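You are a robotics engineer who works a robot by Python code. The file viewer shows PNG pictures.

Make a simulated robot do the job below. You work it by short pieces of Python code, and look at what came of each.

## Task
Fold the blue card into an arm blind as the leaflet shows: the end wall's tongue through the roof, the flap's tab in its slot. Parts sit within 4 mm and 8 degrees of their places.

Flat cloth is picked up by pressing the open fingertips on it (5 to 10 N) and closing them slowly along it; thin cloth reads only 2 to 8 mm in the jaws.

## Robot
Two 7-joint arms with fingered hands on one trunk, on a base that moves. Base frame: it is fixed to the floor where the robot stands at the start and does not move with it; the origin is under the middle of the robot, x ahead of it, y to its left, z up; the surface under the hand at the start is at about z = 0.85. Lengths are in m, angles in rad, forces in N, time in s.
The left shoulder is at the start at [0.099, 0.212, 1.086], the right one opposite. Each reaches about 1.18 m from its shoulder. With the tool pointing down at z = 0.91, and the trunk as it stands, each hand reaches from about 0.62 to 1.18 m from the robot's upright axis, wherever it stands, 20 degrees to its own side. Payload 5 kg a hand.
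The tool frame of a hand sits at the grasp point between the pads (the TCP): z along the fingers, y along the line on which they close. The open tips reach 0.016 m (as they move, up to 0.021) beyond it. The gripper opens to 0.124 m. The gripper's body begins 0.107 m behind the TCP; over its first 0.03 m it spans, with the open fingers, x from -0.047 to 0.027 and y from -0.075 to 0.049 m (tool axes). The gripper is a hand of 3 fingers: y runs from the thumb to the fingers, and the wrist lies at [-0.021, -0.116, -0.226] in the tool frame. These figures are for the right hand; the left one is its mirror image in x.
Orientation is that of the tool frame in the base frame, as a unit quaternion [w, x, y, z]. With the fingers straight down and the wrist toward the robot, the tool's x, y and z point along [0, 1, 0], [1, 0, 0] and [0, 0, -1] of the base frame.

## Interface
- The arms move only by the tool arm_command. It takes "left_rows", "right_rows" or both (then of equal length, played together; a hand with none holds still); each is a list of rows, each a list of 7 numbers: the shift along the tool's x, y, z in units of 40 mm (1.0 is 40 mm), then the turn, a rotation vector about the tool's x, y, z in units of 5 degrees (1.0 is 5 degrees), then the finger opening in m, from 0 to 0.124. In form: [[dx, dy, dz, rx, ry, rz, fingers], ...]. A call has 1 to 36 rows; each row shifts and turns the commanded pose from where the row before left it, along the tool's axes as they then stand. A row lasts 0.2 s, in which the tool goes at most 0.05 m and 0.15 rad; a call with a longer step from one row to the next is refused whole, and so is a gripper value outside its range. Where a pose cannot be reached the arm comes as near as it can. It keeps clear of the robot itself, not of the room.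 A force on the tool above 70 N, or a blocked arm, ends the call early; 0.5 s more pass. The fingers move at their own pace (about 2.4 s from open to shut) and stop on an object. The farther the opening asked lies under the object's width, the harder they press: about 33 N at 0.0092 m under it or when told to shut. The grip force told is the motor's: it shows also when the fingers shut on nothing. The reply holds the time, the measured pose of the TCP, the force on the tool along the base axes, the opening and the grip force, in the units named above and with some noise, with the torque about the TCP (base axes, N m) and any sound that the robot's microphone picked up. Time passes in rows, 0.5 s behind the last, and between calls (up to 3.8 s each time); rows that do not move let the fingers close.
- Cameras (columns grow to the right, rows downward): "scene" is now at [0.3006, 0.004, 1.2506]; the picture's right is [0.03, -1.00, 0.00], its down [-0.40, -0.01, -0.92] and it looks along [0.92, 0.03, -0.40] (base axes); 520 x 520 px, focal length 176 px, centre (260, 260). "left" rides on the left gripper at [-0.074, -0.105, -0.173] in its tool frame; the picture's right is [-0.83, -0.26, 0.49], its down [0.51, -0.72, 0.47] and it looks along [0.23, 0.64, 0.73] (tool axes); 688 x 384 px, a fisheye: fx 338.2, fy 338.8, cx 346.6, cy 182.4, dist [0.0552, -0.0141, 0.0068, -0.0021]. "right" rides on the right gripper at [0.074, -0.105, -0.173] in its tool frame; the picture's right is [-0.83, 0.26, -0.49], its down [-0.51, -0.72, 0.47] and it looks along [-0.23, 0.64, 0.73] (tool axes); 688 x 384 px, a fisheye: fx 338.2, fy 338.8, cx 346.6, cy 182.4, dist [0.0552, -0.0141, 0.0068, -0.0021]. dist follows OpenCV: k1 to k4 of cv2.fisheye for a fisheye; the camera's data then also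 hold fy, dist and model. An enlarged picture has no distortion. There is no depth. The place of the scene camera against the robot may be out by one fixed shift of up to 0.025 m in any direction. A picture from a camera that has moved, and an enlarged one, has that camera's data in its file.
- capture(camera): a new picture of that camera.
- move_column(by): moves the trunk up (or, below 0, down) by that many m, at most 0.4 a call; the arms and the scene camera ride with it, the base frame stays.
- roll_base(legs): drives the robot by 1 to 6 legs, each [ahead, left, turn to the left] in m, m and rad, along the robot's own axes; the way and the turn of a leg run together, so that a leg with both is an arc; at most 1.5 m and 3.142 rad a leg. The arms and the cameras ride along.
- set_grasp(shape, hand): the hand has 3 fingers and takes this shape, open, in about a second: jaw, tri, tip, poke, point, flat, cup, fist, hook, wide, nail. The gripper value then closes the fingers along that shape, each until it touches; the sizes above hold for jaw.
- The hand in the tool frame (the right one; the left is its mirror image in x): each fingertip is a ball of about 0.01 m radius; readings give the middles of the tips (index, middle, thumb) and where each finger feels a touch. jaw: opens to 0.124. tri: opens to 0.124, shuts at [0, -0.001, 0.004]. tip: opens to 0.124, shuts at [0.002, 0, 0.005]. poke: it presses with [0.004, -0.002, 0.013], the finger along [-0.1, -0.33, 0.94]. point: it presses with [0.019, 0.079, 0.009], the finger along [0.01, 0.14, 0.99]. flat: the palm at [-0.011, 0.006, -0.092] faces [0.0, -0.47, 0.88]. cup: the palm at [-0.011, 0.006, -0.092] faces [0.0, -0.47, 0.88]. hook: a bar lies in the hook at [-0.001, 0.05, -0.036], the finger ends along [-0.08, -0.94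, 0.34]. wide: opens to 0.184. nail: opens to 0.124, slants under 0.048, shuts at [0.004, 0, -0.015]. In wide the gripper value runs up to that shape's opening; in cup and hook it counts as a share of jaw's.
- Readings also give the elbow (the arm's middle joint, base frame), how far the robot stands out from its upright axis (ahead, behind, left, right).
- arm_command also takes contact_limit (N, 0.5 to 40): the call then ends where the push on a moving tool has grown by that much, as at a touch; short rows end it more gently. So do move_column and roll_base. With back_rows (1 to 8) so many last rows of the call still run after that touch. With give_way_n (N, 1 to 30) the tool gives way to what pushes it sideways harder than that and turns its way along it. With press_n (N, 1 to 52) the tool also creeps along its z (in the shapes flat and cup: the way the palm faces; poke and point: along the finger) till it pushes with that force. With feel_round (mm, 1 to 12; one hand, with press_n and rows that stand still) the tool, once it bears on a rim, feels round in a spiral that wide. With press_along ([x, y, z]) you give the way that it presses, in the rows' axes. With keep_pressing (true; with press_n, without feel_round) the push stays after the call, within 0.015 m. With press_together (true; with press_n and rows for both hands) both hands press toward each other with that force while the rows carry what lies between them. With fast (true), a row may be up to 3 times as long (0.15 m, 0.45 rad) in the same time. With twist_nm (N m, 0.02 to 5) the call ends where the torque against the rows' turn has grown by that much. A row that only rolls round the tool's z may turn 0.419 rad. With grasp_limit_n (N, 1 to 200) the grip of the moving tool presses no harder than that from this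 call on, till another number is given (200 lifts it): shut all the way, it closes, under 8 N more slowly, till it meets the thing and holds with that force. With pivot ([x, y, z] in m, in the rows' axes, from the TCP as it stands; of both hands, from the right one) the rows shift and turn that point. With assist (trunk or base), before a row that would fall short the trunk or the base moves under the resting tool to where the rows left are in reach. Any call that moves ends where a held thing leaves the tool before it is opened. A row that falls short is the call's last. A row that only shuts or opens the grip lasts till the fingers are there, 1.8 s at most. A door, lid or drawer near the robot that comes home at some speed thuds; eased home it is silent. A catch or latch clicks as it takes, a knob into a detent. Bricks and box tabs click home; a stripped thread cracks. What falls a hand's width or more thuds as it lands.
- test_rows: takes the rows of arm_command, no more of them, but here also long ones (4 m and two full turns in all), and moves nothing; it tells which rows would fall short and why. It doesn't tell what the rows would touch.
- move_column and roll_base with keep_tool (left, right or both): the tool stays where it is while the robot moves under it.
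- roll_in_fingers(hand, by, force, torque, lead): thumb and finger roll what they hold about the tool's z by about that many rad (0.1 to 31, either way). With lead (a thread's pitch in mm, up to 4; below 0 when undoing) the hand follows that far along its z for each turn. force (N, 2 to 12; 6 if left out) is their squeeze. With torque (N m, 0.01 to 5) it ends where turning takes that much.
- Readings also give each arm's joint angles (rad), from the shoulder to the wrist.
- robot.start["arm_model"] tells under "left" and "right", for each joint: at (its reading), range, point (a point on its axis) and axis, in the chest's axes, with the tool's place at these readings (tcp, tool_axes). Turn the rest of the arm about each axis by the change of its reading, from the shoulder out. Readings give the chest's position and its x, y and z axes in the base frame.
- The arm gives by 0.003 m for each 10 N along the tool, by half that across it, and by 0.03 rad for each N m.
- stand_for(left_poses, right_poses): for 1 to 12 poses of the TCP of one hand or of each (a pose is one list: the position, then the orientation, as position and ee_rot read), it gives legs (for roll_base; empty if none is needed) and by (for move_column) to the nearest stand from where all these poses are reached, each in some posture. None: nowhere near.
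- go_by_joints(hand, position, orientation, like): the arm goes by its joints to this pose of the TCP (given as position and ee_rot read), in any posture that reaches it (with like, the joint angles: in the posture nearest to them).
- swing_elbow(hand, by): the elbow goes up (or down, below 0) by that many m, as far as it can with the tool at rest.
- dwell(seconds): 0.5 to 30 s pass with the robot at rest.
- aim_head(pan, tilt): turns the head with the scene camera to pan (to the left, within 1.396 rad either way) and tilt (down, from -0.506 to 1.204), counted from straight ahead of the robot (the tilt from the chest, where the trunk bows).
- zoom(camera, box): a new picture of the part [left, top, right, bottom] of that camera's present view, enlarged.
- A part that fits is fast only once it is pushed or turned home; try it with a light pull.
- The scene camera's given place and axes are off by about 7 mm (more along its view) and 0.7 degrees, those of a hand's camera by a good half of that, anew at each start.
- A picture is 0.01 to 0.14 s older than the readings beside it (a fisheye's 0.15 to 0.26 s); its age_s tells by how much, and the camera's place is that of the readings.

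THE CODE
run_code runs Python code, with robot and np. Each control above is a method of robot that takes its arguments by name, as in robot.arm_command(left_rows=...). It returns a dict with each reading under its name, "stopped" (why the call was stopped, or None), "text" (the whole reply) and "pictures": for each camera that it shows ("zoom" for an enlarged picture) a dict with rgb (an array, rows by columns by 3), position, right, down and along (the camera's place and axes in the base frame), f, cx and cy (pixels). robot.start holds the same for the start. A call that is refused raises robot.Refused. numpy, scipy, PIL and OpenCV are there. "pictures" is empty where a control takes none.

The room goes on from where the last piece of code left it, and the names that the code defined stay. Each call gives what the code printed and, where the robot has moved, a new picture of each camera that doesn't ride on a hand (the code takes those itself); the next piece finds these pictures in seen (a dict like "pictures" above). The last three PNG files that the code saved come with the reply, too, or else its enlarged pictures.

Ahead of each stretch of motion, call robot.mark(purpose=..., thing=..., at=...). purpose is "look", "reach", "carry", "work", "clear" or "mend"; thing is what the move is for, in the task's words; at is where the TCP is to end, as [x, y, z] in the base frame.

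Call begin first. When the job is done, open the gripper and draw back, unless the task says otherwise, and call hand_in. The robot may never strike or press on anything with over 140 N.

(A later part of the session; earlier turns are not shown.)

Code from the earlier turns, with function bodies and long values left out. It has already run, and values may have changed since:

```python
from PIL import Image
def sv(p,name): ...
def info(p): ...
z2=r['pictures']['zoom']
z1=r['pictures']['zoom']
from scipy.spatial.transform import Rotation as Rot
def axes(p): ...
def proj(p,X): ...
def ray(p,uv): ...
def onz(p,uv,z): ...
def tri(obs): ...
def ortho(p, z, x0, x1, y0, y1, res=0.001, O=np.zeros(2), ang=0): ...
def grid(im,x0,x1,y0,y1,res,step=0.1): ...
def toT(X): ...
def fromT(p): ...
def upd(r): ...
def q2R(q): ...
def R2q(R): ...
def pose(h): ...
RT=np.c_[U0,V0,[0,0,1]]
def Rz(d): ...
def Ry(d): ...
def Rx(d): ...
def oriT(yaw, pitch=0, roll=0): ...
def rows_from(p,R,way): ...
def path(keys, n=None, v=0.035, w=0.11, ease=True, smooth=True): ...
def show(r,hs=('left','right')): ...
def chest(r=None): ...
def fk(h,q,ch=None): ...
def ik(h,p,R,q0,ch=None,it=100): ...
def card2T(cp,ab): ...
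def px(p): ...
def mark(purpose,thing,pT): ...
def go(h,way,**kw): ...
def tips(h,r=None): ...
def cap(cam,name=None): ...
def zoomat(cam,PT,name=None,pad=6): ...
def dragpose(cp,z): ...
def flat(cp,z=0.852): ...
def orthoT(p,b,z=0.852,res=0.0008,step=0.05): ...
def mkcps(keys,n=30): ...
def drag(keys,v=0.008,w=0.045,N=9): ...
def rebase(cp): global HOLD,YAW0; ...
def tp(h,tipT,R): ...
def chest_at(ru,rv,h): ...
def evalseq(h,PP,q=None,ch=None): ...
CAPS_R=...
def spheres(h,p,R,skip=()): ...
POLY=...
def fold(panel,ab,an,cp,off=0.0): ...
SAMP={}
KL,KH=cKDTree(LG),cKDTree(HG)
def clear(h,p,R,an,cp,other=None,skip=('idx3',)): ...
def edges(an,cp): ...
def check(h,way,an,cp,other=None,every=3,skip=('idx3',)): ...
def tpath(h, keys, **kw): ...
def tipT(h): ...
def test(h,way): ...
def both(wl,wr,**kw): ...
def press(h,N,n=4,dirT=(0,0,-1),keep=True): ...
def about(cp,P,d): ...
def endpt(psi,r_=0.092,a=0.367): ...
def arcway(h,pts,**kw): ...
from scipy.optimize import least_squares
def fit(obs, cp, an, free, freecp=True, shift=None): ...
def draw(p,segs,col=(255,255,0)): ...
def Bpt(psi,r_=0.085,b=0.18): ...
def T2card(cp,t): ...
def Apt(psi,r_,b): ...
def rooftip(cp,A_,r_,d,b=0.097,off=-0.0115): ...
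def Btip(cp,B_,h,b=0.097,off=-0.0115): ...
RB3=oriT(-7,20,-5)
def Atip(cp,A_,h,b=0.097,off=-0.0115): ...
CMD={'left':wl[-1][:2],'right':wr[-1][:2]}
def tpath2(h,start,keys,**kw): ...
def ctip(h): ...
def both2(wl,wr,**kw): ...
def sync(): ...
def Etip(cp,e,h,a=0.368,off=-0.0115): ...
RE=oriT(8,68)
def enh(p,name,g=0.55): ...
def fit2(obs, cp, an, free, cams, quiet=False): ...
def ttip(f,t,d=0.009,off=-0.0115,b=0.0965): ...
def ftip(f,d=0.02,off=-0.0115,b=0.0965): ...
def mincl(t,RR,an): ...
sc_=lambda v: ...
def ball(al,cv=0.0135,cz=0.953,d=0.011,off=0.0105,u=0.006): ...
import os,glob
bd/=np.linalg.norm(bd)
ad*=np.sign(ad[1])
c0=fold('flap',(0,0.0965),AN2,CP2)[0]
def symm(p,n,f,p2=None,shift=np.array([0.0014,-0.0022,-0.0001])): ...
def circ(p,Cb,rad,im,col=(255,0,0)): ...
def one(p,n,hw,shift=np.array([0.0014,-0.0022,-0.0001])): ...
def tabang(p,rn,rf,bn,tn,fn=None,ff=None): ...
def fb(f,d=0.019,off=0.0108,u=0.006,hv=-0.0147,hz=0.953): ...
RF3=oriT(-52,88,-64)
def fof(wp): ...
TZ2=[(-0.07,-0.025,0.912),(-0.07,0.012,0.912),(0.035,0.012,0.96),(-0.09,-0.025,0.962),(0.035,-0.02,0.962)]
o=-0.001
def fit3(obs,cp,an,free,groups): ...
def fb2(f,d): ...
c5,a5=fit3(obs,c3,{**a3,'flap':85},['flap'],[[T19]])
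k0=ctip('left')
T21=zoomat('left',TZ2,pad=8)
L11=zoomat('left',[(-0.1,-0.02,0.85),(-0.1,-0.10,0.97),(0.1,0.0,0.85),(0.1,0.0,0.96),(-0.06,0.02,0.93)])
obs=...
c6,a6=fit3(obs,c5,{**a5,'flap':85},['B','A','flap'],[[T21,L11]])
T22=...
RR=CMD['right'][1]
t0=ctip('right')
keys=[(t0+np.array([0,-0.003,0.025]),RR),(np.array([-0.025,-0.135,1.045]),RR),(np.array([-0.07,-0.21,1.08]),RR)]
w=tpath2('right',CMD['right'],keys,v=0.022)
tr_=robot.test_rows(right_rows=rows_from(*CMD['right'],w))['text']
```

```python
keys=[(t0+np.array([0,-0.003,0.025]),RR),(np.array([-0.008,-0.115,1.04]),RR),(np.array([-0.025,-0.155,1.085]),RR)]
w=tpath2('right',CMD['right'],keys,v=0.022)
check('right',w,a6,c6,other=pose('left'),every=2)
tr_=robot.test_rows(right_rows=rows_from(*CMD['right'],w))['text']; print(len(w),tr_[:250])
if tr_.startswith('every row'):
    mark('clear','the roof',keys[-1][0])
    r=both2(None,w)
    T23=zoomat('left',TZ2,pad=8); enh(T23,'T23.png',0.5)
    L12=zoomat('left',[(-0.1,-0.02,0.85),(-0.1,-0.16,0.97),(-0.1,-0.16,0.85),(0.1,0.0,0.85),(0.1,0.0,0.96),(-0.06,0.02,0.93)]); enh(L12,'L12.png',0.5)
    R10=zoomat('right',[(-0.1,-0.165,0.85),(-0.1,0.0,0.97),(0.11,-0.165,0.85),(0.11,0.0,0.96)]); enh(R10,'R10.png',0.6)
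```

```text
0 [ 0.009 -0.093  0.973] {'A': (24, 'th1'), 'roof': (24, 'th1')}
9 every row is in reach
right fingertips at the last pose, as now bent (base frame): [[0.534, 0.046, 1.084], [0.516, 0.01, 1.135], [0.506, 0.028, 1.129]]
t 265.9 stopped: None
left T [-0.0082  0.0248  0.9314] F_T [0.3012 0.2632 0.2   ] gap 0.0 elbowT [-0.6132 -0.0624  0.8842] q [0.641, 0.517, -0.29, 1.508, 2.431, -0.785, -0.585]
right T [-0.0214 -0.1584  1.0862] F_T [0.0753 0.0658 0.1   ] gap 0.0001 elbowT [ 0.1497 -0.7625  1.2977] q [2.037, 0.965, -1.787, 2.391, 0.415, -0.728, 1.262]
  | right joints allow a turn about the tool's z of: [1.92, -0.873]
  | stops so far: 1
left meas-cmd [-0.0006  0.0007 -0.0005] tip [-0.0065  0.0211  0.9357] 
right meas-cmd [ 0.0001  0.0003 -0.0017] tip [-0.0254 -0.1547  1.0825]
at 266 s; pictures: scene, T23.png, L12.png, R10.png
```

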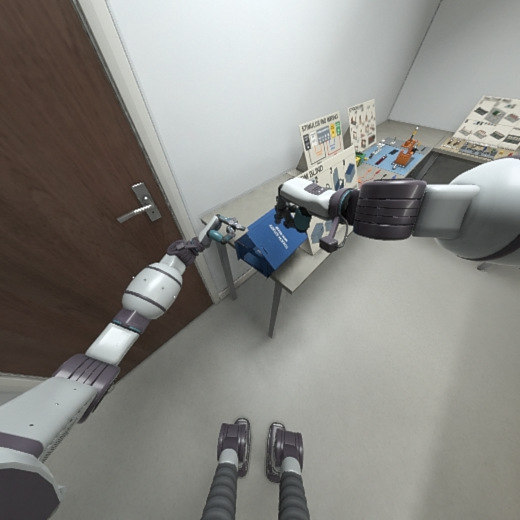

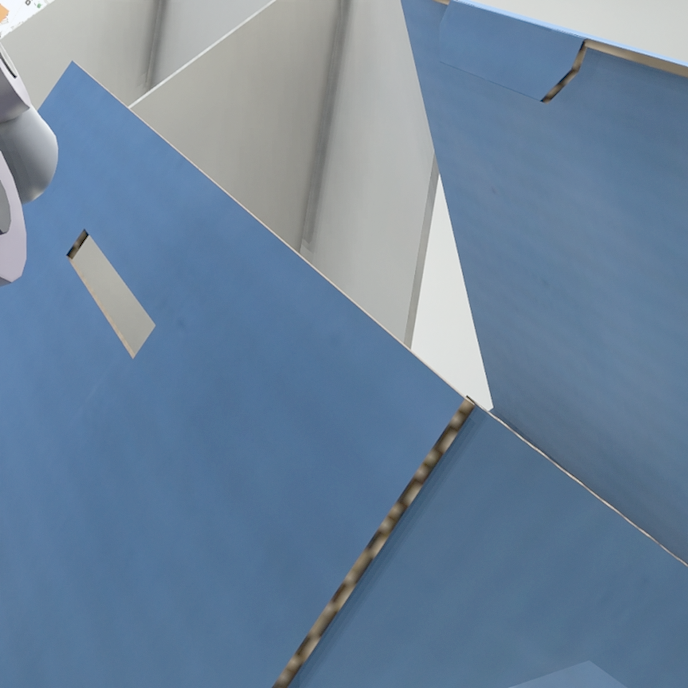

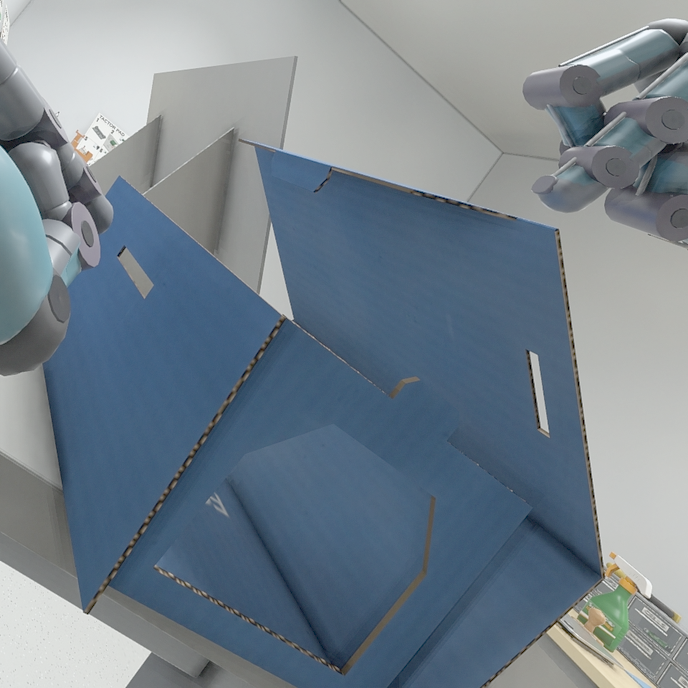

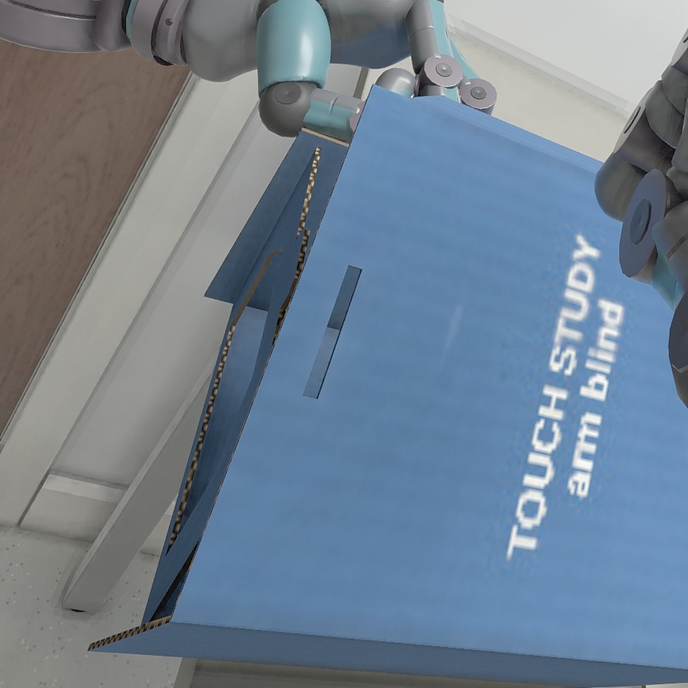

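```python
print(r['text'][-700:])
S9=zoomat('scene',[(-0.1,-0.19,0.85),(-0.1,0.0,0.85),(0.11,-0.17,1.05),(0.11,0.0,1.05),(-0.1,0.0,1.05)]); enh(S9,'S9.png',0.6)
L13=zoomat('left',[(-0.1,-0.02,0.85),(-0.1,-0.19,0.97),(-0.1,-0.17,0.85),(0.1,0.0,0.85),(0.1,0.0,1.04),(-0.1,-0.06,1.05)]); enh(L13,'L13.png',0.5)
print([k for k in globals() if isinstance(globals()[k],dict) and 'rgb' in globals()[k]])
print(sorted([(os.path.getmtime(f),f) for f in glob.glob('*.png')])[:30])
```

```text
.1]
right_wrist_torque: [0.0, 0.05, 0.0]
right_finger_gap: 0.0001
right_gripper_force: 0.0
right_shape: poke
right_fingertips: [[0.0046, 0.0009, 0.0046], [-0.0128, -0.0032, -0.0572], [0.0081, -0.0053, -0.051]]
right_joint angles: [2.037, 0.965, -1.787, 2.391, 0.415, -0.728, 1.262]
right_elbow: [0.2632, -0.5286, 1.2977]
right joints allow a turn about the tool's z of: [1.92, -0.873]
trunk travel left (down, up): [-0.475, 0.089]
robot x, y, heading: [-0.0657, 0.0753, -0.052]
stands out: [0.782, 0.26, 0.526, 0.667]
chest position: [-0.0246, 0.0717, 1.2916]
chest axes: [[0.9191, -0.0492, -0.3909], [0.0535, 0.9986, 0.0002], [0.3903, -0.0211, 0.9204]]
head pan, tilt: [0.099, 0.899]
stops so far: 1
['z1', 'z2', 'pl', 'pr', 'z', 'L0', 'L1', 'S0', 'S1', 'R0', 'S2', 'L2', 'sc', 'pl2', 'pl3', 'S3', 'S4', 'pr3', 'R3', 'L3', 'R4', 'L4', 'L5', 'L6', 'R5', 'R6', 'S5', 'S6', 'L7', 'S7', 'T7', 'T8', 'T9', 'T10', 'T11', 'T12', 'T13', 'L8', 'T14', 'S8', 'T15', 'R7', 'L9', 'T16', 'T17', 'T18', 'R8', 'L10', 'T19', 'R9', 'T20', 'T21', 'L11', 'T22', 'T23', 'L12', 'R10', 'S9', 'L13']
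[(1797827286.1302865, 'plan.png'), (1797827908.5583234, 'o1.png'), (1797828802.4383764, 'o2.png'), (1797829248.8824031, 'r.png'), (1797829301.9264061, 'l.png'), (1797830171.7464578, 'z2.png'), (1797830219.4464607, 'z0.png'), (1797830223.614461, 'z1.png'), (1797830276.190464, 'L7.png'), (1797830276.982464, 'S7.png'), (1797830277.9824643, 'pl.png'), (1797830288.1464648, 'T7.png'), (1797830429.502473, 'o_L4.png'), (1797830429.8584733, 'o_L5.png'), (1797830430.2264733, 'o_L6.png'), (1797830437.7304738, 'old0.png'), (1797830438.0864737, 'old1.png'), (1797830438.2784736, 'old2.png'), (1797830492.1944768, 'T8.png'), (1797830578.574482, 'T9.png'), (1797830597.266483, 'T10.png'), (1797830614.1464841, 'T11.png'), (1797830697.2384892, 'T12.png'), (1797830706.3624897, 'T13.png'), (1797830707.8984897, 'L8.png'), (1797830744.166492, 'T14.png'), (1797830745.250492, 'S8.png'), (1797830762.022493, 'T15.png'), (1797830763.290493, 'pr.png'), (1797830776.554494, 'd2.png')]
at 266 s; pictures: S9.png, L13.png
```

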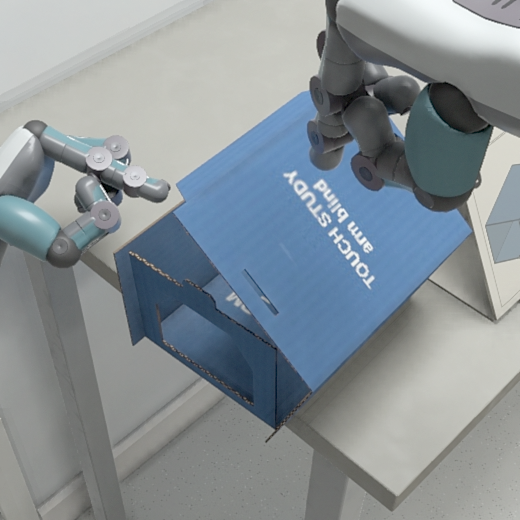

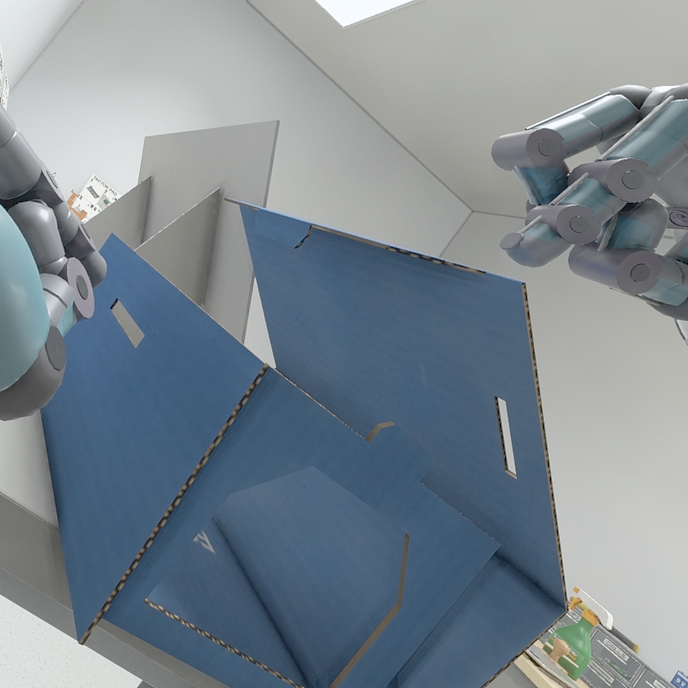

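```python
obs=[(R10,(374,85),'roof',(0,0.193),o),(R10,(172,621),'roof',(0.1425,0.193),o),(R10,(87,649),'A',(0.245,0.193),o),(R10,(204,295),'B',(0.384,0.193),o),(R10,(302,128),'B',(0.4865,0.193),o),
(L12,(556,228),'roof',(0,0.193),o),(L12,(604,577),'roof',(0.1425,0.193),o),(L12,(281,317),'B',(0.4865,0.193),o),(L12,(120,176),'B',(0.4865,0),o),(L12,(85,611),'B',(0.384,0.193),o),(L12,(239,141),'flap',(-0.0285,0.0295),o),(L12,(412,190),'flap',(-0.0285,0.1635),o),(T23,(541,101),'tab',(-0.042,0.1145),o),(T23,(584,41),'flap',(-0.0285,0.1195),o),(L12,(532,513),'end',(0.2475,0.281),o),
(S9,(311,391),'roof',(0.1425,0.193),o),(S9,(473,233),'roof',(0.1425,0),o),(S9,(173,211),'roof',(0,0.193),o),(S9,(266,442),'A',(0.245,0.193),o),(S9,(113,253),'B',(0.4865,0.193),o),(S9,(134,345),'B',(0.384,0.193),o)]
c7,a7=fit3(obs,c5,{**a6,'flap':55,'A':75,'roof':65},['B','A','roof','flap','tab','end'],[[R10],[L12,T23],[S9]])
Image.fromarray(draw(L12,edges(a7,c7))).save('d.png')
sv(z1,'lf1.png'); sv(z2,'lf2.png')
```

```text
cp [ 0.0132 -0.0966 92.588 ] {'end': 86.1, 'B': 86.6, 'A': 70.3, 'roof': 73.5, 'flap': 62.6, 'tab': 84.4} shiftT [[-0.0003, -0.0003, 0.0038], [0.0043, 0.0045, -0.0036], [0.0037, 0.003, 0.014]] res [0.8 1.2 0.6 1.  0.5 0.1 0.7 0.3 0.7 0.1 0.3 0.4 0.1 0.7 1.2 0.5 1.1 0.8 0.7 0.8 0.6]
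at 266 s; pictures: d.png, lf1.png, lf2.png
```

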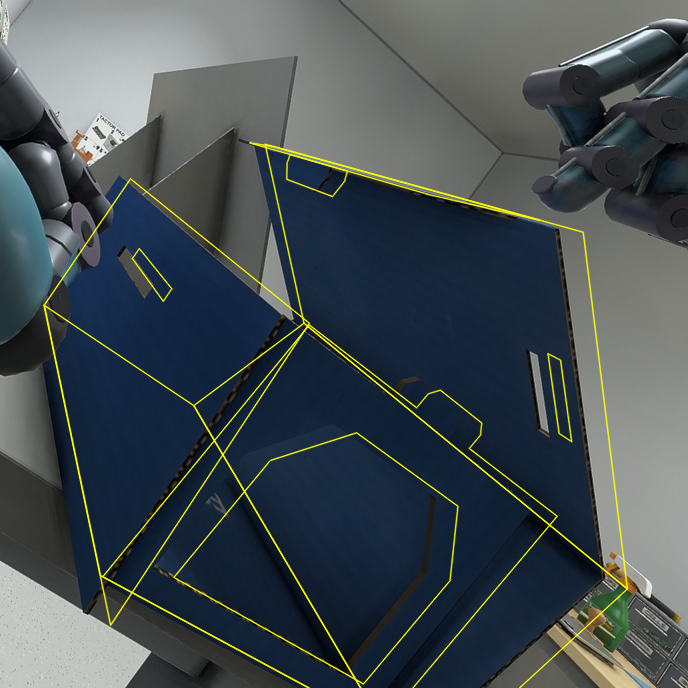

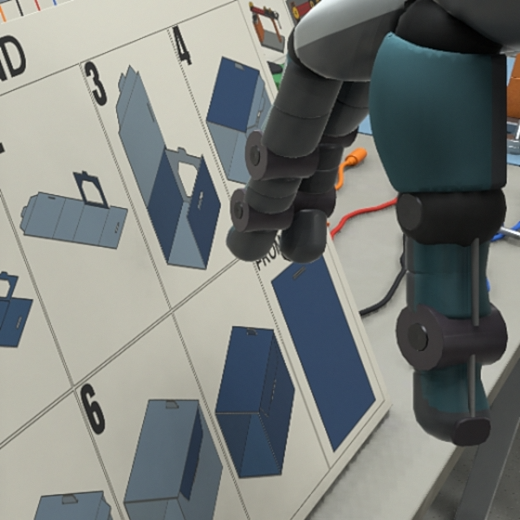

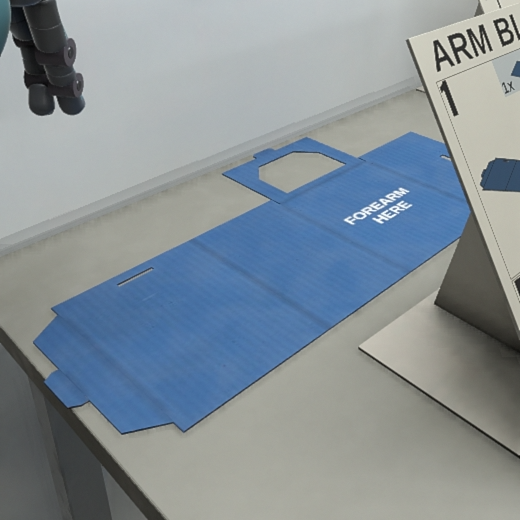

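```python
z=robot.zoom(camera='scene',box=[285,140,375,260])['pictures']['zoom']; sv(z,'lf3.png')
pr=cap('right'); enh(pr,'pr.png',0.8)
print(type(robot.start),list(robot.start.keys())[:40])
sv(robot.start['pictures']['scene'],'st.png')
```

```text
<class 'dict'> ['stopped', 'text', 'time_s', 'left_position', 'left_ee_rot', 'left_force', 'left_wrist_torque', 'left_finger_gap', 'left_gripper_force', 'left_shape', 'left_fingertips', 'left_joint angles', 'left_elbow', 'right_position', 'right_ee_rot', 'right_force', 'right_wrist_torque', 'right_finger_gap', 'right_gripper_force', 'right_shape', 'right_fingertips', 'right_joint angles', 'right_elbow', 'trunk travel left (down, up)', 'robot x, y, heading', 'stands out', 'chest position', 'chest axes', 'head pan, tilt', 'pictures', 'arm_model']
at 266 s; pictures: lf3.png, pr.png, st.png
```

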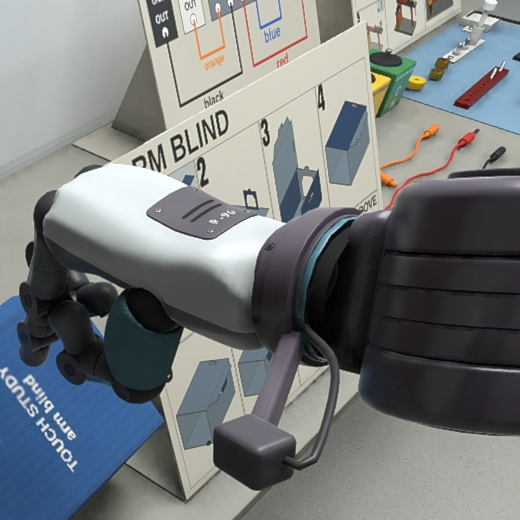

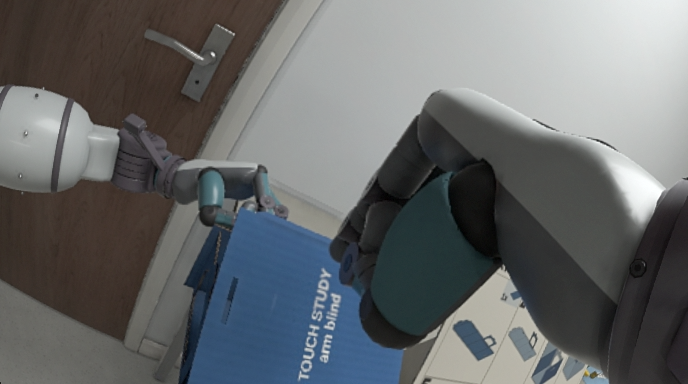

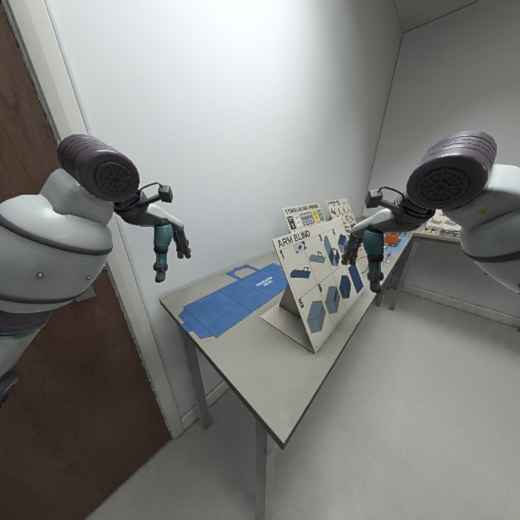

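```python
pts=np.r_[fold('tab',POLY['tab'],a7,c7),fold('flap',[(-0.015,0.07),(-0.015,0.125)],a7,c7)]+np.array([0.0043,0.0045,-0.0036])
Z1=zoomat('left',pts,pad=6); enh(Z1,'Z1.png',0.55)
pts=fold('end',[(0.295,0.275),(0.337,0.275),(0.295,0.295),(0.337,0.295)],a7,c7)+np.array([0.0043,0.0045,-0.0036])
Z2=zoomat('left',pts,pad=6); enh(Z2,'Z2.png',0.45)
print(RE,RT.T@RE, RB3 if 'RB3' in globals() else None)
```

```text
[[ 0.5467  0.3137  0.7764]
 [ 0.8373 -0.2048 -0.5069]
 [ 0.      0.9272 -0.3746]] [[-0.1392  0.371   0.9182]
 [ 0.9903  0.0521  0.129 ]
 [ 0.      0.9272 -0.3746]] [[ 0.6873  0.6896  0.2282]
 [ 0.7258 -0.639  -0.2547]
 [-0.0298  0.3407 -0.9397]]
at 266 s; pictures: Z1.png, Z2.png
```

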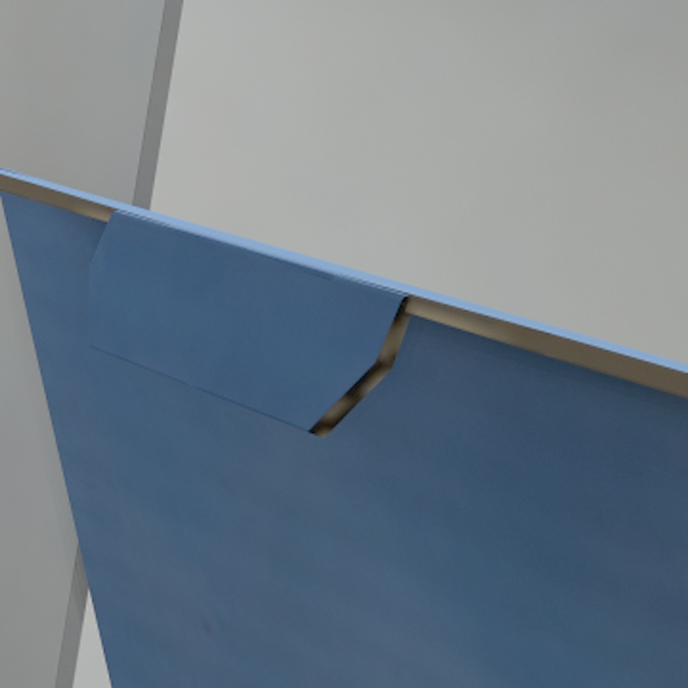

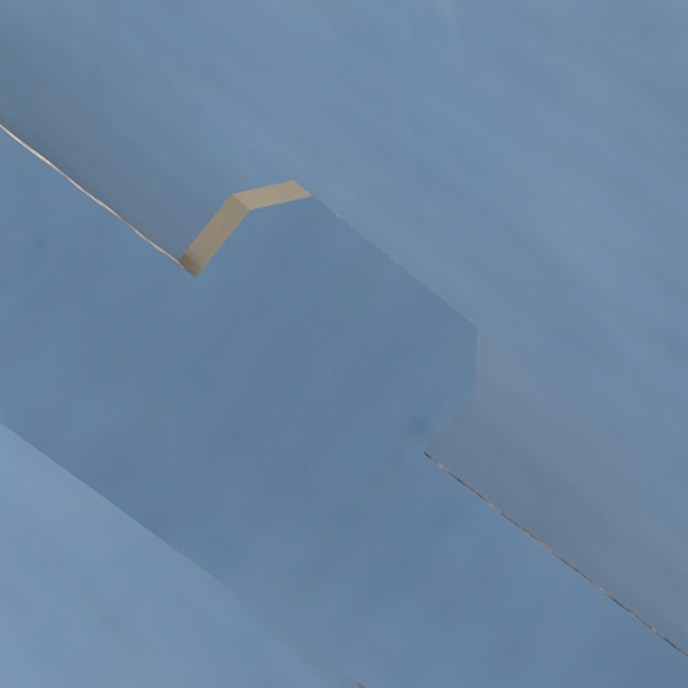

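```python
def setref(c,a):
    global bd,ad,c0
    bd=fold('floor',(0.3,0.1),a,c)[0]-fold('floor',(0.3,0.0),a,c)[0]; bd/=np.linalg.norm(bd)
    ad=np.array([bd[1],-bd[0],0]); ad*=np.sign(ad[1])
    c0=fold('flap',(0,0.0965),{'A':90,'roof':90,'flap':0},c)[0]
setref(c7,a7); SH=RT@np.array([0.0043,0.0045,-0.0036])
P={}
for nm,p,n,f in [('root',Z1,(401,294),(112,210)),('bend',Z1,(375,361),(90,265)),('tip',Z1,(308,431),(92,346)),('flapedge',L12,(412,188),(239,140)),('Btop',L12,(281,317),(120,176)),('slottop',T23,(155,325),(86,229)),('slotbot',T23,(133,358),(66,255))]:
    P[nm]=symm(p,n,f,shift=SH)[0]; print(nm,P[nm].round(1))
hg=one(L12,(556,228),96.5,SH); At=one(L12,(604,577),96.5,SH); fr=one(L12,(517,217),83.5,SH); print('hinge',hg,fr,'A top',At)
ang=lambda a,b: np.degrees(np.arctan2(a[1]-b[1],b[0]-a[0]))
print('roof abs',ang(At,hg),'flap abs',ang(fr,P['flapedge']),ang(hg,P['flapedge']),'tab abs',ang(P['root'],P['tip']),ang(P['root'],P['bend']))
```

```text
root [-34.5  66.4  22.9]
bend [-36.3  60.3  23. ]
tip [-39.   52.8  17.8]
flapedge [-35.7  66.9  67.1]
Btop [ 3.3  0.  96.8]
slottop [  2.2 -26.3  24.6]
slotbot [  2.  -33.5  25. ]
hinge [-62.5225  78.8377] [-63.1801  79.0957] A top [-177.9846   -4.4164]
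roof abs -35.79356373443603 flap abs 23.899858513235095 23.959329073558738 tab abs 108.42718107644157 107.15916401599914
at 266 s; pictures: none, as the robot has not moved
```

```python
def fit4(obs,cp,an,free,shifts,wts=None):
    # shifts: list of (pictures, prior shift in T, weight)
    n=len(free)
    def un(x):
        c=x[:3]*[0.01,0.01,1]+np.array(cp); a=dict(an); a.update({k:x[3+i] for i,k in enumerate(free)}); return c,a,x[3+n:].reshape(-1,3)*0.01
    def res(x):
        c,a,s=un(x); out=[]
        for p,uv,pn,ab,off in obs:
            X=fold(pn,ab,a,c,off)[0]
            for j,(gq,s0,w_) in enumerate(shifts):
                if any(p is q for q in gq): X=X+s[j]+np.array(s0)
            X=fromT(X); o_,d=ray(p,uv); e=(X-o_)-d*((X-o_)@d); out+=list(e*1000)
        return np.r_[out,(s*np.array([q[2] for q in shifts])[:,None]).ravel()]
    x0=np.r_[0,0,0,[an.get(k,0) for k in free],np.zeros(3*len(shifts))].astype(float)
    s=least_squares(res,x0,loss='soft_l1'); c,a,sh=un(s.x)
    print('cp',c,{k:round(float(v),1) for k,v in a.items()},'dshift',(sh*1000).round(1).tolist(),'res',np.round(np.linalg.norm(s.fun[:3*len(obs)].reshape(-1,3),axis=1),1))
    return c,a
SL0=(0.0019,0.0006,-0.003); SR0=(0,0,0.0007); SS0=(0.003,0.0,0.013)
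obs=[(R10,(374,85),'roof',(0,0.193),o),(R10,(172,621),'roof',(0.1425,0.193),o),(R10,(87,649),'A',(0.245,0.193),o),(R10,(204,295),'B',(0.384,0.193),o),(R10,(302,128),'B',(0.4865,0.193),o),
(L12,(556,228),'roof',(0,0.193),o),(L12,(604,577),'roof',(0.1425,0.193),o),(L12,(281,317),'B',(0.4865,0.193),o),(L12,(120,176),'B',(0.4865,0),o),(L12,(85,611),'B',(0.384,0.193),o),(L12,(239,141),'flap',(-0.0285,0.0295),o),(L12,(412,190),'flap',(-0.0285,0.1635),o),(Z1,(308,431),'tab',(-0.042,0.1143),o),(Z1,(92,346),'tab',(-0.042,0.0787),o),(Z1,(401,294),'flap',(-0.029,0.1195),0),(L12,(532,513),'end',(0.2475,0.281),o),(Z2,(312,195),'end',(0.327,0.2905),o),(Z2,(477,326),'end',(0.304,0.2905),o)]
C8,A8=fit4(obs,c5,a7,['B','A','roof','flap','tab','end'],[([L12,Z1,Z2],SL0,700),([R10],SR0,300)])
print(CAPS_R)
print(tipT('right'),tipT('left'))
```

```text
cp [ 0.0149 -0.0929 92.669 ] {'end': 86.4, 'B': 86.7, 'A': 70.2, 'roof': 74.0, 'flap': 62.1, 'tab': 85.1} dshift [[0.3, 0.5, 0.0], [-1.9, -3.6, 3.0]] res [0.9 1.  0.7 1.1 0.5 0.2 0.2 0.8 0.3 0.4 0.7 0.2 0.4 0.2 1.6 1.9 1.6 1.7]
[('idx3', (0.0034, 0.0059, 0.0052), (0.006, 0.014, -0.018), 0.0105), ('idx2', (0.006, 0.014, -0.018), (0.009, 0.026, -0.045), 0.012), ('idx1', (0.009, 0.026, -0.045), (0.012, 0.036, -0.095), 0.014), ('mid1', (-0.016, 0.036, -0.095), (-0.016, 0.036, -0.045), 0.014), ('mid2', (-0.016, 0.036, -0.045), (-0.015, 0.014, -0.036), 0.012), ('mid3', (-0.015, 0.014, -0.036), (-0.0136, -0.004, -0.051), 0.011), ('th1', (0.005, -0.045, -0.11), (0.005, -0.048, -0.052), 0.022), ('th2', (0.005, -0.048, -0.048), (0.015, -0.022, -0.04), 0.015), ('th3', (0.015, -0.022, -0.04), (0.015, 0, -0.045), 0.011), ('palm', (-0.003, 0.022, -0.115), (-0.012, -0.06, -0.17), 0.033), ('flange', (-0.021, -0.075, -0.175), (-0.021, -0.09, -0.19), 0.045), ('wrist',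 (-0.021, -0.116, -0.226), (-0.021, -0.125, -0.238), 0.06), ('cam', (0.077, -0.113, -0.182), (0.079, -0.118, -0.19), 0.022), ('brk', (0.07, -0.11, -0.19), (0.01, -0.1, -0.2), 0.012)]
[-0.0249 -0.1547  1.0833] [-0.0061  0.021   0.9364]
at 266 s; pictures: none, as the robot has not moved
```

```python
def st(A,r,f=62,t=85,B=86.7,e=86.4): return {'A':A,'roof':r,'flap':f,'tab':t,'B':B,'end':e}
def fball(s,d,b=0.0965,off=-0.0098,cp=None): return fold('flap',(-d,b),s,C8 if cp is None else cp,off)[0]
def rball(s,x,b=0.105,off=-0.0102,cp=None): return fold('roof',(0.1425-x,b),s,C8 if cp is None else cp,off)[0]
def mc(h,tip,R,s,other=None,skip=('idx3',),cp=None):
    p,_=tp(h,tip,R); c=clear(h,p,R,s,C8 if cp is None else cp,other,skip)
    return min([(99,)]+[(v[0],k,v[1]) for k,v in c.items()])
for pit in(28,38,48,58):
    R=oriT(80,pit)
    print(pit,[mc('right',rball(s,x),R,s) for s,x in[(st(70.2,74),0.05),(st(76,95.3),0.0455),(st(90.5,77),0.05),(st(90,89.5),0.046)]])
    w=tpath2('right',pose('right'),[(rball(st(70.2,74),0.05),R),(rball(st(76,95.3),0.0455),R)],v=0.03)
    print(robot.test_rows(right_rows=rows_from(*pose('right'),w))['text'][:120])
RR2=oriT(80,45); oth=tp('right',rball(st(76,95.3),0.0455),RR2)
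out=[]
for yaw in(-70,-65,-60,-55,-50,-45):
  for pit in(50,56,62,68,74):
    for roll in(-40,-55,-70,-85):
        R=oriT(yaw,pit,roll); A=RT.T@R; ext=A@np.array([0,0.94,0.33]); fd=A@np.array([0.1,-0.33,0.94])
        m=min(mc('left',fball(st(76,95.3,f),d),R,st(76,95.3,f),oth) for f,d in[(62,0.024),(90,0.022),(124,0.019)])
        p,_=tp('left',fball(st(76,95.3,124),0.019),R)
        out.append((round(float(ext[1]),2),round(float(ext[2]),2),m,yaw,pit,roll,round(np.degrees(np.arctan2(-fd[2],-fd[1]))),round(np.degrees(Rot.from_matrix(RF3.T@R).magnitude())),toT(p+R@np.array([-0.074,-0.105,-0.173])).round(3).tolist()))
for x in sorted([x for x in out if x[2][0]>=1],reverse=True)[:16]: print(x)
```

```text
28 [(18, 'roof', 'idx2'), (23, 'roof', 'idx2'), (23, 'roof', 'idx2'), (21, 'A', 'th1')]
every row is in reach
right fingertips at the last pose, as now bent (base frame): [[0.563, 0.03, 0.967], [0.548, -0.004
38 [(20, 'roof', 'idx2'), (20, 'A', 'th1'), (20, 'A', 'th1'), (13, 'A', 'th2')]
every row is in reach
right fingertips at the last pose, as now bent (base frame): [[0.563, 0.031, 0.967], [0.542, -0.00
48 [(22, 'roof', 'idx2'), (11, 'A', 'th2'), (12, 'A', 'th1'), (4, 'A', 'th2')]
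every row is in reach
right fingertips at the last pose, as now bent (base frame): [[0.563, 0.031, 0.967], [0.536, -0.01
58 [(23, 'A', 'th1'), (3, 'A', 'th2'), (4, 'A', 'th2'), (-4, 'A', 'th2')]
every row is in reach
right fingertips at the last pose, as now bent (base frame): [[0.563, 0.031, 0.967], [0.532, -0.01
(0.19, -0.12, (1, 'flap', 'th1'), -60, 56, -85, 39, 38, [-0.141, -0.003, 1.099])
(0.12, -0.15, (3, 'B', 'idx2'), -65, 50, -85, 45, 43, [-0.13, -0.005, 1.11])
(0.11, -0.12, (2, 'B', 'idx2'), -65, 56, -85, 39, 38, [-0.137, 0.01, 1.099])
(0.03, -0.15, (3, 'B', 'idx2'), -70, 50, -85, 45, 44, [-0.126, 0.008, 1.11])
(0.02, -0.12, (1, 'B', 'idx2'), -70, 56, -85, 39, 39, [-0.132, 0.023, 1.099])
(-0.13, 0.03, (1, 'B', 'th1'), -70, 50, -70, 50, 41, [-0.144, 0.022, 1.086])
(-0.47, 0.34, (1, 'B', 'th2'), -70, 50, -40, 58, 51, [-0.156, 0.063, 1.036])
at 266 s; pictures: scene
```

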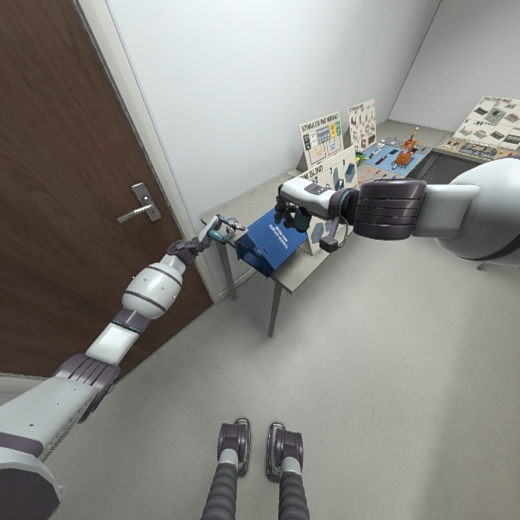

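```python
from scipy.spatial import cKDTree
def mcfast(h,tips_,Rs,s,skip=('idx3',),cp=None):
    cp=C8 if cp is None else cp
    pts=[fold(k,SAMP[k],s,cp) for k in POLY]; lab=np.concatenate([[k]*len(q) for k,q in zip(POLY,pts)]); tree=cKDTree(np.concatenate(pts)); out=[]
    for R in Rs:
        p,_=tp(h,tips_,R); C,rr,nm=spheres(h,p,R); d,i=tree.query(C); d=d-rr; d=np.where([n in skip for n in nm],9,d); j=d.argmin()
        env=min((np.linalg.norm(np.c_[np.maximum(-0.045-C[:,0],0),np.maximum(-0.267-C[:,1],0),np.maximum(C[:,2]-0.85,0)],axis=1)-rr).min(),(KH.query(C)[0]-rr).min(),(0.305-C[:,1]-rr).min())
        out.append((int(round(d[j]*1000)),str(lab[i[j]]),nm[j],int(round(env*1000))))
    return out
RR2=oriT(80,38)
cand=[(y,p_,ro) for y in(-70,-65,-60,-55,-50,-45,-40,-35) for p_ in(50,56,62,68,74) for ro in(-55,-70,-85,-100)]
Rs=[oriT(*c_) for c_ in cand]
for b in(0.11,0.125,0.135):
    res_=[mcfast('left',fball(st(75.5,95.8,f),d,b),Rs,st(75.5,95.8,f)) for f,d in[(62,0.024),(90,0.022),(124,0.019)]]
    out=[]
    for i,(c_,R) in enumerate(zip(cand,Rs)):
        A=RT.T@R; ext=A@np.array([0,0.94,0.33]); fd=A@np.array([0.1,-0.33,0.94])
        out.append((min(q[i] for q in res_),c_,round(float(ext[1]),2),round(float(ext[2]),2),round(np.degrees(np.arctan2(-fd[2],-fd[1]))),round(np.degrees(Rot.from_matrix(RF3.T@R).magnitude()))))
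    print(b)
    for x in sorted([x for x in out if x[2]>0.1],reverse=True)[:6]: print('  ',x)
```

```text
0.11
   ((2, 'B', 'idx2', 90), (-65, 50, -85), 0.12, -0.15, 45, 43)
   ((1, 'B', 'idx2', 90), (-60, 56, -85), 0.19, -0.12, 39, 38)
   ((1, 'B', 'idx2', 90), (-65, 56, -85), 0.11, -0.12, 39, 38)
   ((1, 'B', 'idx2', 88), (-60, 50, -100), 0.33, -0.34, 39, 50)
   ((0, 'flap', 'th1', 88), (-55, 50, -100), 0.41, -0.34, 40, 51)
   ((0, 'flap', 'th1', 88), (-60, 50, -85), 0.2, -0.15, 45, 43)
0.125
   ((2, 'B', 'idx2', 90), (-65, 50, -85), 0.12, -0.15, 45, 43)
   ((1, 'B', 'idx2', 90), (-60, 56, -85), 0.19, -0.12, 39, 38)
   ((1, 'B', 'idx2', 90), (-65, 56, -85), 0.11, -0.12, 39, 38)
   ((1, 'B', 'idx2', 88), (-60, 50, -100), 0.33, -0.34, 39, 50)
   ((1, 'B', 'idx2', 88), (-65, 50, -100), 0.26, -0.34, 39, 50)
   ((0, 'roof', 'th1', 88), (-55, 50, -100), 0.41, -0.34, 40, 51)
0.135
   ((2, 'B', 'th1', 90), (-55, 50, -70), 0.13, 0.03, 50, 38)
   ((2, 'B', 'idx2', 90), (-65, 50, -85), 0.12, -0.15, 45, 43)
   ((1, 'roof', 'th1', 88), (-60, 50, -85), 0.2, -0.15, 45, 43)
   ((1, 'B', 'idx2', 90), (-60, 56, -85), 0.19, -0.12, 39, 38)
   ((1, 'B', 'idx2', 90), (-65, 56, -85), 0.11, -0.12, 39, 38)
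   ((1, 'B', 'idx2', 89), (-55, 50, -100), 0.41, -0.34, 40, 51)
at 266 s; pictures: none, as the robot has not moved
```

```python
cand=[(y,p_,ro) for y in(-70,-65,-60,-55,-50,-45) for p_ in(38,44,50,56,62,68) for ro in(-55,-70,-85,-100)]
Rs=[oriT(*c_) for c_ in cand]
for f,d in[(62,0.022),(92,0.020),(124,0.0185)]:
    s=st(76,95.3,f); q=mcfast('left',fball(s,d,0.12),Rs,s); out=[]
    for i,(c_,R) in enumerate(zip(cand,Rs)):
        A=RT.T@R; ext=A@np.array([0,0.94,0.33]); fd=A@np.array([0.1,-0.33,0.94])
        out.append((q[i],c_,round(float(ext[1]),2),round(float(ext[2]),2),round(np.degrees(np.arctan2(-fd[2],-fd[1]))),round(np.degrees(Rot.from_matrix(RF3.T@R).magnitude()))))
    print(f,fball(s,d,0.12))
    for x in sorted([x for x in out if x[2]>0.05],reverse=True)[:6]: print('  ',x)
# the lift over the wall: the flap's edge rests on the ball
print('pry')
def eball(s,b=0.14,tilt=20,rad=0.0098): 
    e=fold('flap',(-0.0285,b),s,C8,0.0004)[0]; a=np.radians(tilt); return e-rad*np.array([0,np.sin(a),np.cos(a)])
cand=[(y,p_,ro) for y in(-75,-65,-55,-45,-35,-25) for p_ in(90,98,106,114,122) for ro in(-70,-85,-100,-115,-130)]
Rs=[oriT(*c_) for c_ in cand]
S_=[st(77,79,88),st(90.5,70.5,72),st(90.5,76.5,60),st(90.5,81.8,72,B=90.5)]
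res_=[mcfast('left',eball(s),Rs,s) for s in S_]; out=[]
for i,(c_,R) in enumerate(zip(cand,Rs)):
    A=RT.T@R; ext=A@np.array([0,0.94,0.33]); fd=A@np.array([0.1,-0.33,0.94]); p,_=tp('left',eball(S_[2]),R)
    out.append((round(float(ext@[0,-0.55,-0.83]),2),min(q[i] for q in res_),min(q[i][3] for q in res_),c_,round(np.degrees(np.arctan2(fd[2],-fd[1]))),toT(p+R@np.array([-0.074,-0.105,-0.173])).round(3).tolist()))
print([eball(s).round(4).tolist() for s in S_])
for x in sorted([x for x in out if x[1][0]>=4 and x[2]>15 and x[4]>=8],reverse=True)[:16]: print(x)
```

```text
62 [-0.0117 -0.0265  0.9602]
   ((16, 'roof', 'th1', 99), (-50, 38, -70), 0.22, -0.06, 60, 50)
   ((16, 'B', 'idx2', 99), (-55, 38, -70), 0.13, -0.06, 60, 50)
   ((15, 'roof', 'th1', 98), (-50, 38, -85), 0.4, -0.21, 55, 54)
   ((15, 'B', 'th1', 99), (-55, 44, -70), 0.13, -0.01, 55, 44)
   ((15, 'B', 'idx2', 98), (-55, 44, -85), 0.3, -0.18, 50, 48)
   ((15, 'B', 'idx2', 98), (-55, 38, -85), 0.32, -0.21, 55, 53)
92 [-0.0113 -0.0355  0.9533]
   ((9, 'B', 'idx2', 92), (-55, 38, -70), 0.13, -0.06, 60, 50)
   ((7, 'B', 'th1', 92), (-55, 44, -70), 0.13, -0.01, 55, 44)
   ((7, 'B', 'idx2', 91), (-55, 38, -85), 0.32, -0.21, 55, 53)
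   ((7, 'B', 'idx2', 91), (-60, 38, -85), 0.24, -0.21, 55, 53)
   ((7, 'B', 'idx2', 91), (-65, 38, -85), 0.15, -0.21, 55, 53)
   ((7, 'B', 'idx2', 91), (-70, 38, -85), 0.07, -0.21, 56, 53)
124 [-0.0108 -0.0466  0.9511]
   ((6, 'B', 'idx2', 88), (-65, 38, -100), 0.32, -0.36, 50, 59)
   ((6, 'B', 'idx2', 88), (-70, 38, -100), 0.25, -0.36, 51, 58)
   ((5, 'roof', 'th1', 89), (-65, 44, -85), 0.13, -0.18, 50, 48)
   ((5, 'flap', 'idx2', 89), (-65, 38, -85), 0.15, -0.21, 55, 53)
   ((5, 'B', 'idx2', 88), (-45, 38, -100), 0.6, -0.36, 51, 63)
   ((5, 'B', 'idx2', 88), (-50, 38, -100), 0.54, -0.36, 50, 62)
pry
[[-0.0309, -0.0486, 0.9738], [-0.0324, -0.0154, 0.9677], [-0.0327, -0.009, 0.9552], [-0.0325, -0.0138, 0.9375]]
at 266 s; pictures: none, as the robot has not moved
```

```python
for x in sorted([x for x in out if x[2]>10 and x[4]>=0],key=lambda x:-x[1][0])[:14]: print(x)
print()
for x in sorted([x for x in out if x[2]>10 and x[4]>=0 and x[0]>-0.05],key=lambda x:-x[1][0])[:14]: print(x)
print(fold('roof',(0,0.14),st(90,90),C8),fold('B',(0.4865,0.14),st(90,90),C8),[ (fold('tab',(-0.0415,0.12),s,C8,-0.0008)[0]).round(4).tolist() for s in S_])
```

```text
(0.38, (-1, 'B', 'mid2', 52), 13, (-75, 90, -115), 3, [-0.144, 0.145, 1.063])
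(0.3, (-2, 'B', 'mid2', 76), 40, (-65, 90, -115), 3, [-0.169, 0.123, 1.063])
(-0.26, (-2, 'B', 'mid2', 74), 42, (-55, 98, -85), 0, [-0.23, 0.077, 0.99])
(0.15, (-3, 'B', 'mid2', 63), 27, (-75, 98, -100), 5, [-0.171, 0.148, 1.016])
(0.06, (-3, 'B', 'mid2', 65), 30, (-65, 98, -100), 5, [-0.196, 0.122, 1.016])
(-0.07, (-4, 'B', 'th1', 64), 29, (-75, 98, -85), 0, [-0.189, 0.139, 0.99])
(0.37, (-4, 'B', 'mid2', 52), 21, (-75, 98, -115), 10, [-0.147, 0.158, 1.037])
(-0.35, (-4, 'B', 'mid2', 82), 47, (-45, 98, -85), 0, [-0.242, 0.042, 0.99])
(-0.59, (-4, 'B', 'th1', 67), 43, (-45, 106, -70), 4, [-0.246, 0.029, 0.934])
(0.5, (-5, 'B', 'mid2', 72), 35, (-65, 90, -130), 8, [-0.141, 0.136, 1.077])
(-0.17, (-5, 'B', 'th1', 69), 34, (-65, 98, -85), 0, [-0.212, 0.11, 0.99])
(0.28, (-5, 'B', 'mid2', 61), 27, (-65, 98, -115), 10, [-0.174, 0.135, 1.037])
(0.21, (-5, 'B', 'mid2', 76), 40, (-55, 90, -115), 3, [-0.19, 0.097, 1.063])
(-0.04, (-5, 'B', 'mid2', 70), 36, (-55, 98, -100), 5, [-0.216, 0.091, 1.016])

(0.38, (-1, 'B', 'mid2', 52), 13, (-75, 90, -115), 3, [-0.144, 0.145, 1.063])
(0.3, (-2, 'B', 'mid2', 76), 40, (-65, 90, -115), 3, [-0.169, 0.123, 1.063])
(0.15, (-3, 'B', 'mid2', 63), 27, (-75, 98, -100), 5, [-0.171, 0.148, 1.016])
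(0.06, (-3, 'B', 'mid2', 65), 30, (-65, 98, -100), 5, [-0.196, 0.122, 1.016])
(0.37, (-4, 'B', 'mid2', 52), 21, (-75, 98, -115), 10, [-0.147, 0.158, 1.037])
(0.5, (-5, 'B', 'mid2', 72), 35, (-65, 90, -130), 8, [-0.141, 0.136, 1.077])
(0.28, (-5, 'B', 'mid2', 61), 27, (-65, 98, -115), 10, [-0.174, 0.135, 1.037])
(0.21, (-5, 'B', 'mid2', 76), 40, (-55, 90, -115), 3, [-0.19, 0.097, 1.063])
(-0.04, (-5, 'B', 'mid2', 70), 36, (-55, 98, -100), 5, [-0.216, 0.091, 1.016])
(0.02, (-7, 'B', 'mid2', 49), 14, (-65, 106, -100), 13, [-0.199, 0.128, 0.99])
(0.5, (-8, 'B', 'mid2', 59), 25, (-65, 98, -130), 15, [-0.148, 0.15, 1.051])
(0.42, (-8, 'B', 'mid2', 72), 36, (-55, 90, -130), 8, [-0.165, 0.115, 1.077])
(0.19, (-8, 'B', 'mid2', 66), 31, (-55, 98, -115), 11, [-0.197, 0.108, 1.037])
(0.26, (-9, 'B', 'mid2', 45), 11, (-65, 106, -115), 18, [-0.178, 0.144, 1.01])
[[-0.032  -0.022   0.9535]] [[-0.0321 -0.0196  0.9533]] [[-0.0105, -0.0534, 0.9755], [-0.0121, -0.0186, 0.9677], [-0.0124, -0.0112, 0.9545], [-0.0121, -0.0186, 0.9392]]
at 266 s; pictures: none, as the robot has not moved
```

```python
cand=[(y,p_,ro) for y in(-75,-65,-55,-45) for p_ in(90,98,106,114) for ro in(-85,-100,-115,-130)]
Rs=[oriT(*c_) for c_ in cand]
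S_=[st(71,75,88),st(82,69,86),st(90.5,67,82),st(90.5,73,68),st(90.5,76.5,62),st(90.5,81.8,74,B=90.5)]
res_=[mcfast('left',eball(s),Rs,s) for s in S_]; out=[]
for i,(c_,R) in enumerate(zip(cand,Rs)):
    A=RT.T@R; ext=A@np.array([0,0.94,0.33]); fd=A@np.array([0.1,-0.33,0.94]); p,_=tp('left',eball(S_[3]),R)
    out.append((round(float(ext@[0,-0.55,-0.83]),2),min(q[i] for q in res_),[q[i][0] for q in res_],min(q[i][3] for q in res_),c_,round(np.degrees(np.arctan2(fd[2],-fd[1]))),toT(p+R@np.array([-0.074,-0.105,-0.173])).round(3).tolist()))
print([eball(s).round(4).tolist() for s in S_])
for x in sorted([x for x in out if x[1][0]>=2 and x[3]>10 and x[5]>=0],reverse=True)[:20]: print(x)
```

```text
[[-0.03, -0.0666, 0.9951], [-0.0312, -0.0423, 0.9883], [-0.0322, -0.0212, 0.9741], [-0.0325, -0.0129, 0.9622], [-0.0327, -0.0098, 0.9546], [-0.0325, -0.0147, 0.9371]]
(-0.07, (4, 'B', 'mid1', 84), [4, 8, 10, 10, 10, 10], 29, (-75, 98, -85), 0, [-0.188, 0.136, 0.997])
(-0.17, (4, 'B', 'mid3', 90), [4, 6, 11, 11, 11, 11], 34, (-65, 98, -85), 0, [-0.212, 0.106, 0.997])
(-0.26, (5, 'B', 'mid3', 94), [5, 7, 6, 11, 11, 11], 42, (-55, 98, -85), 0, [-0.23, 0.073, 0.997])
at 266 s; pictures: none, as the robot has not moved
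```

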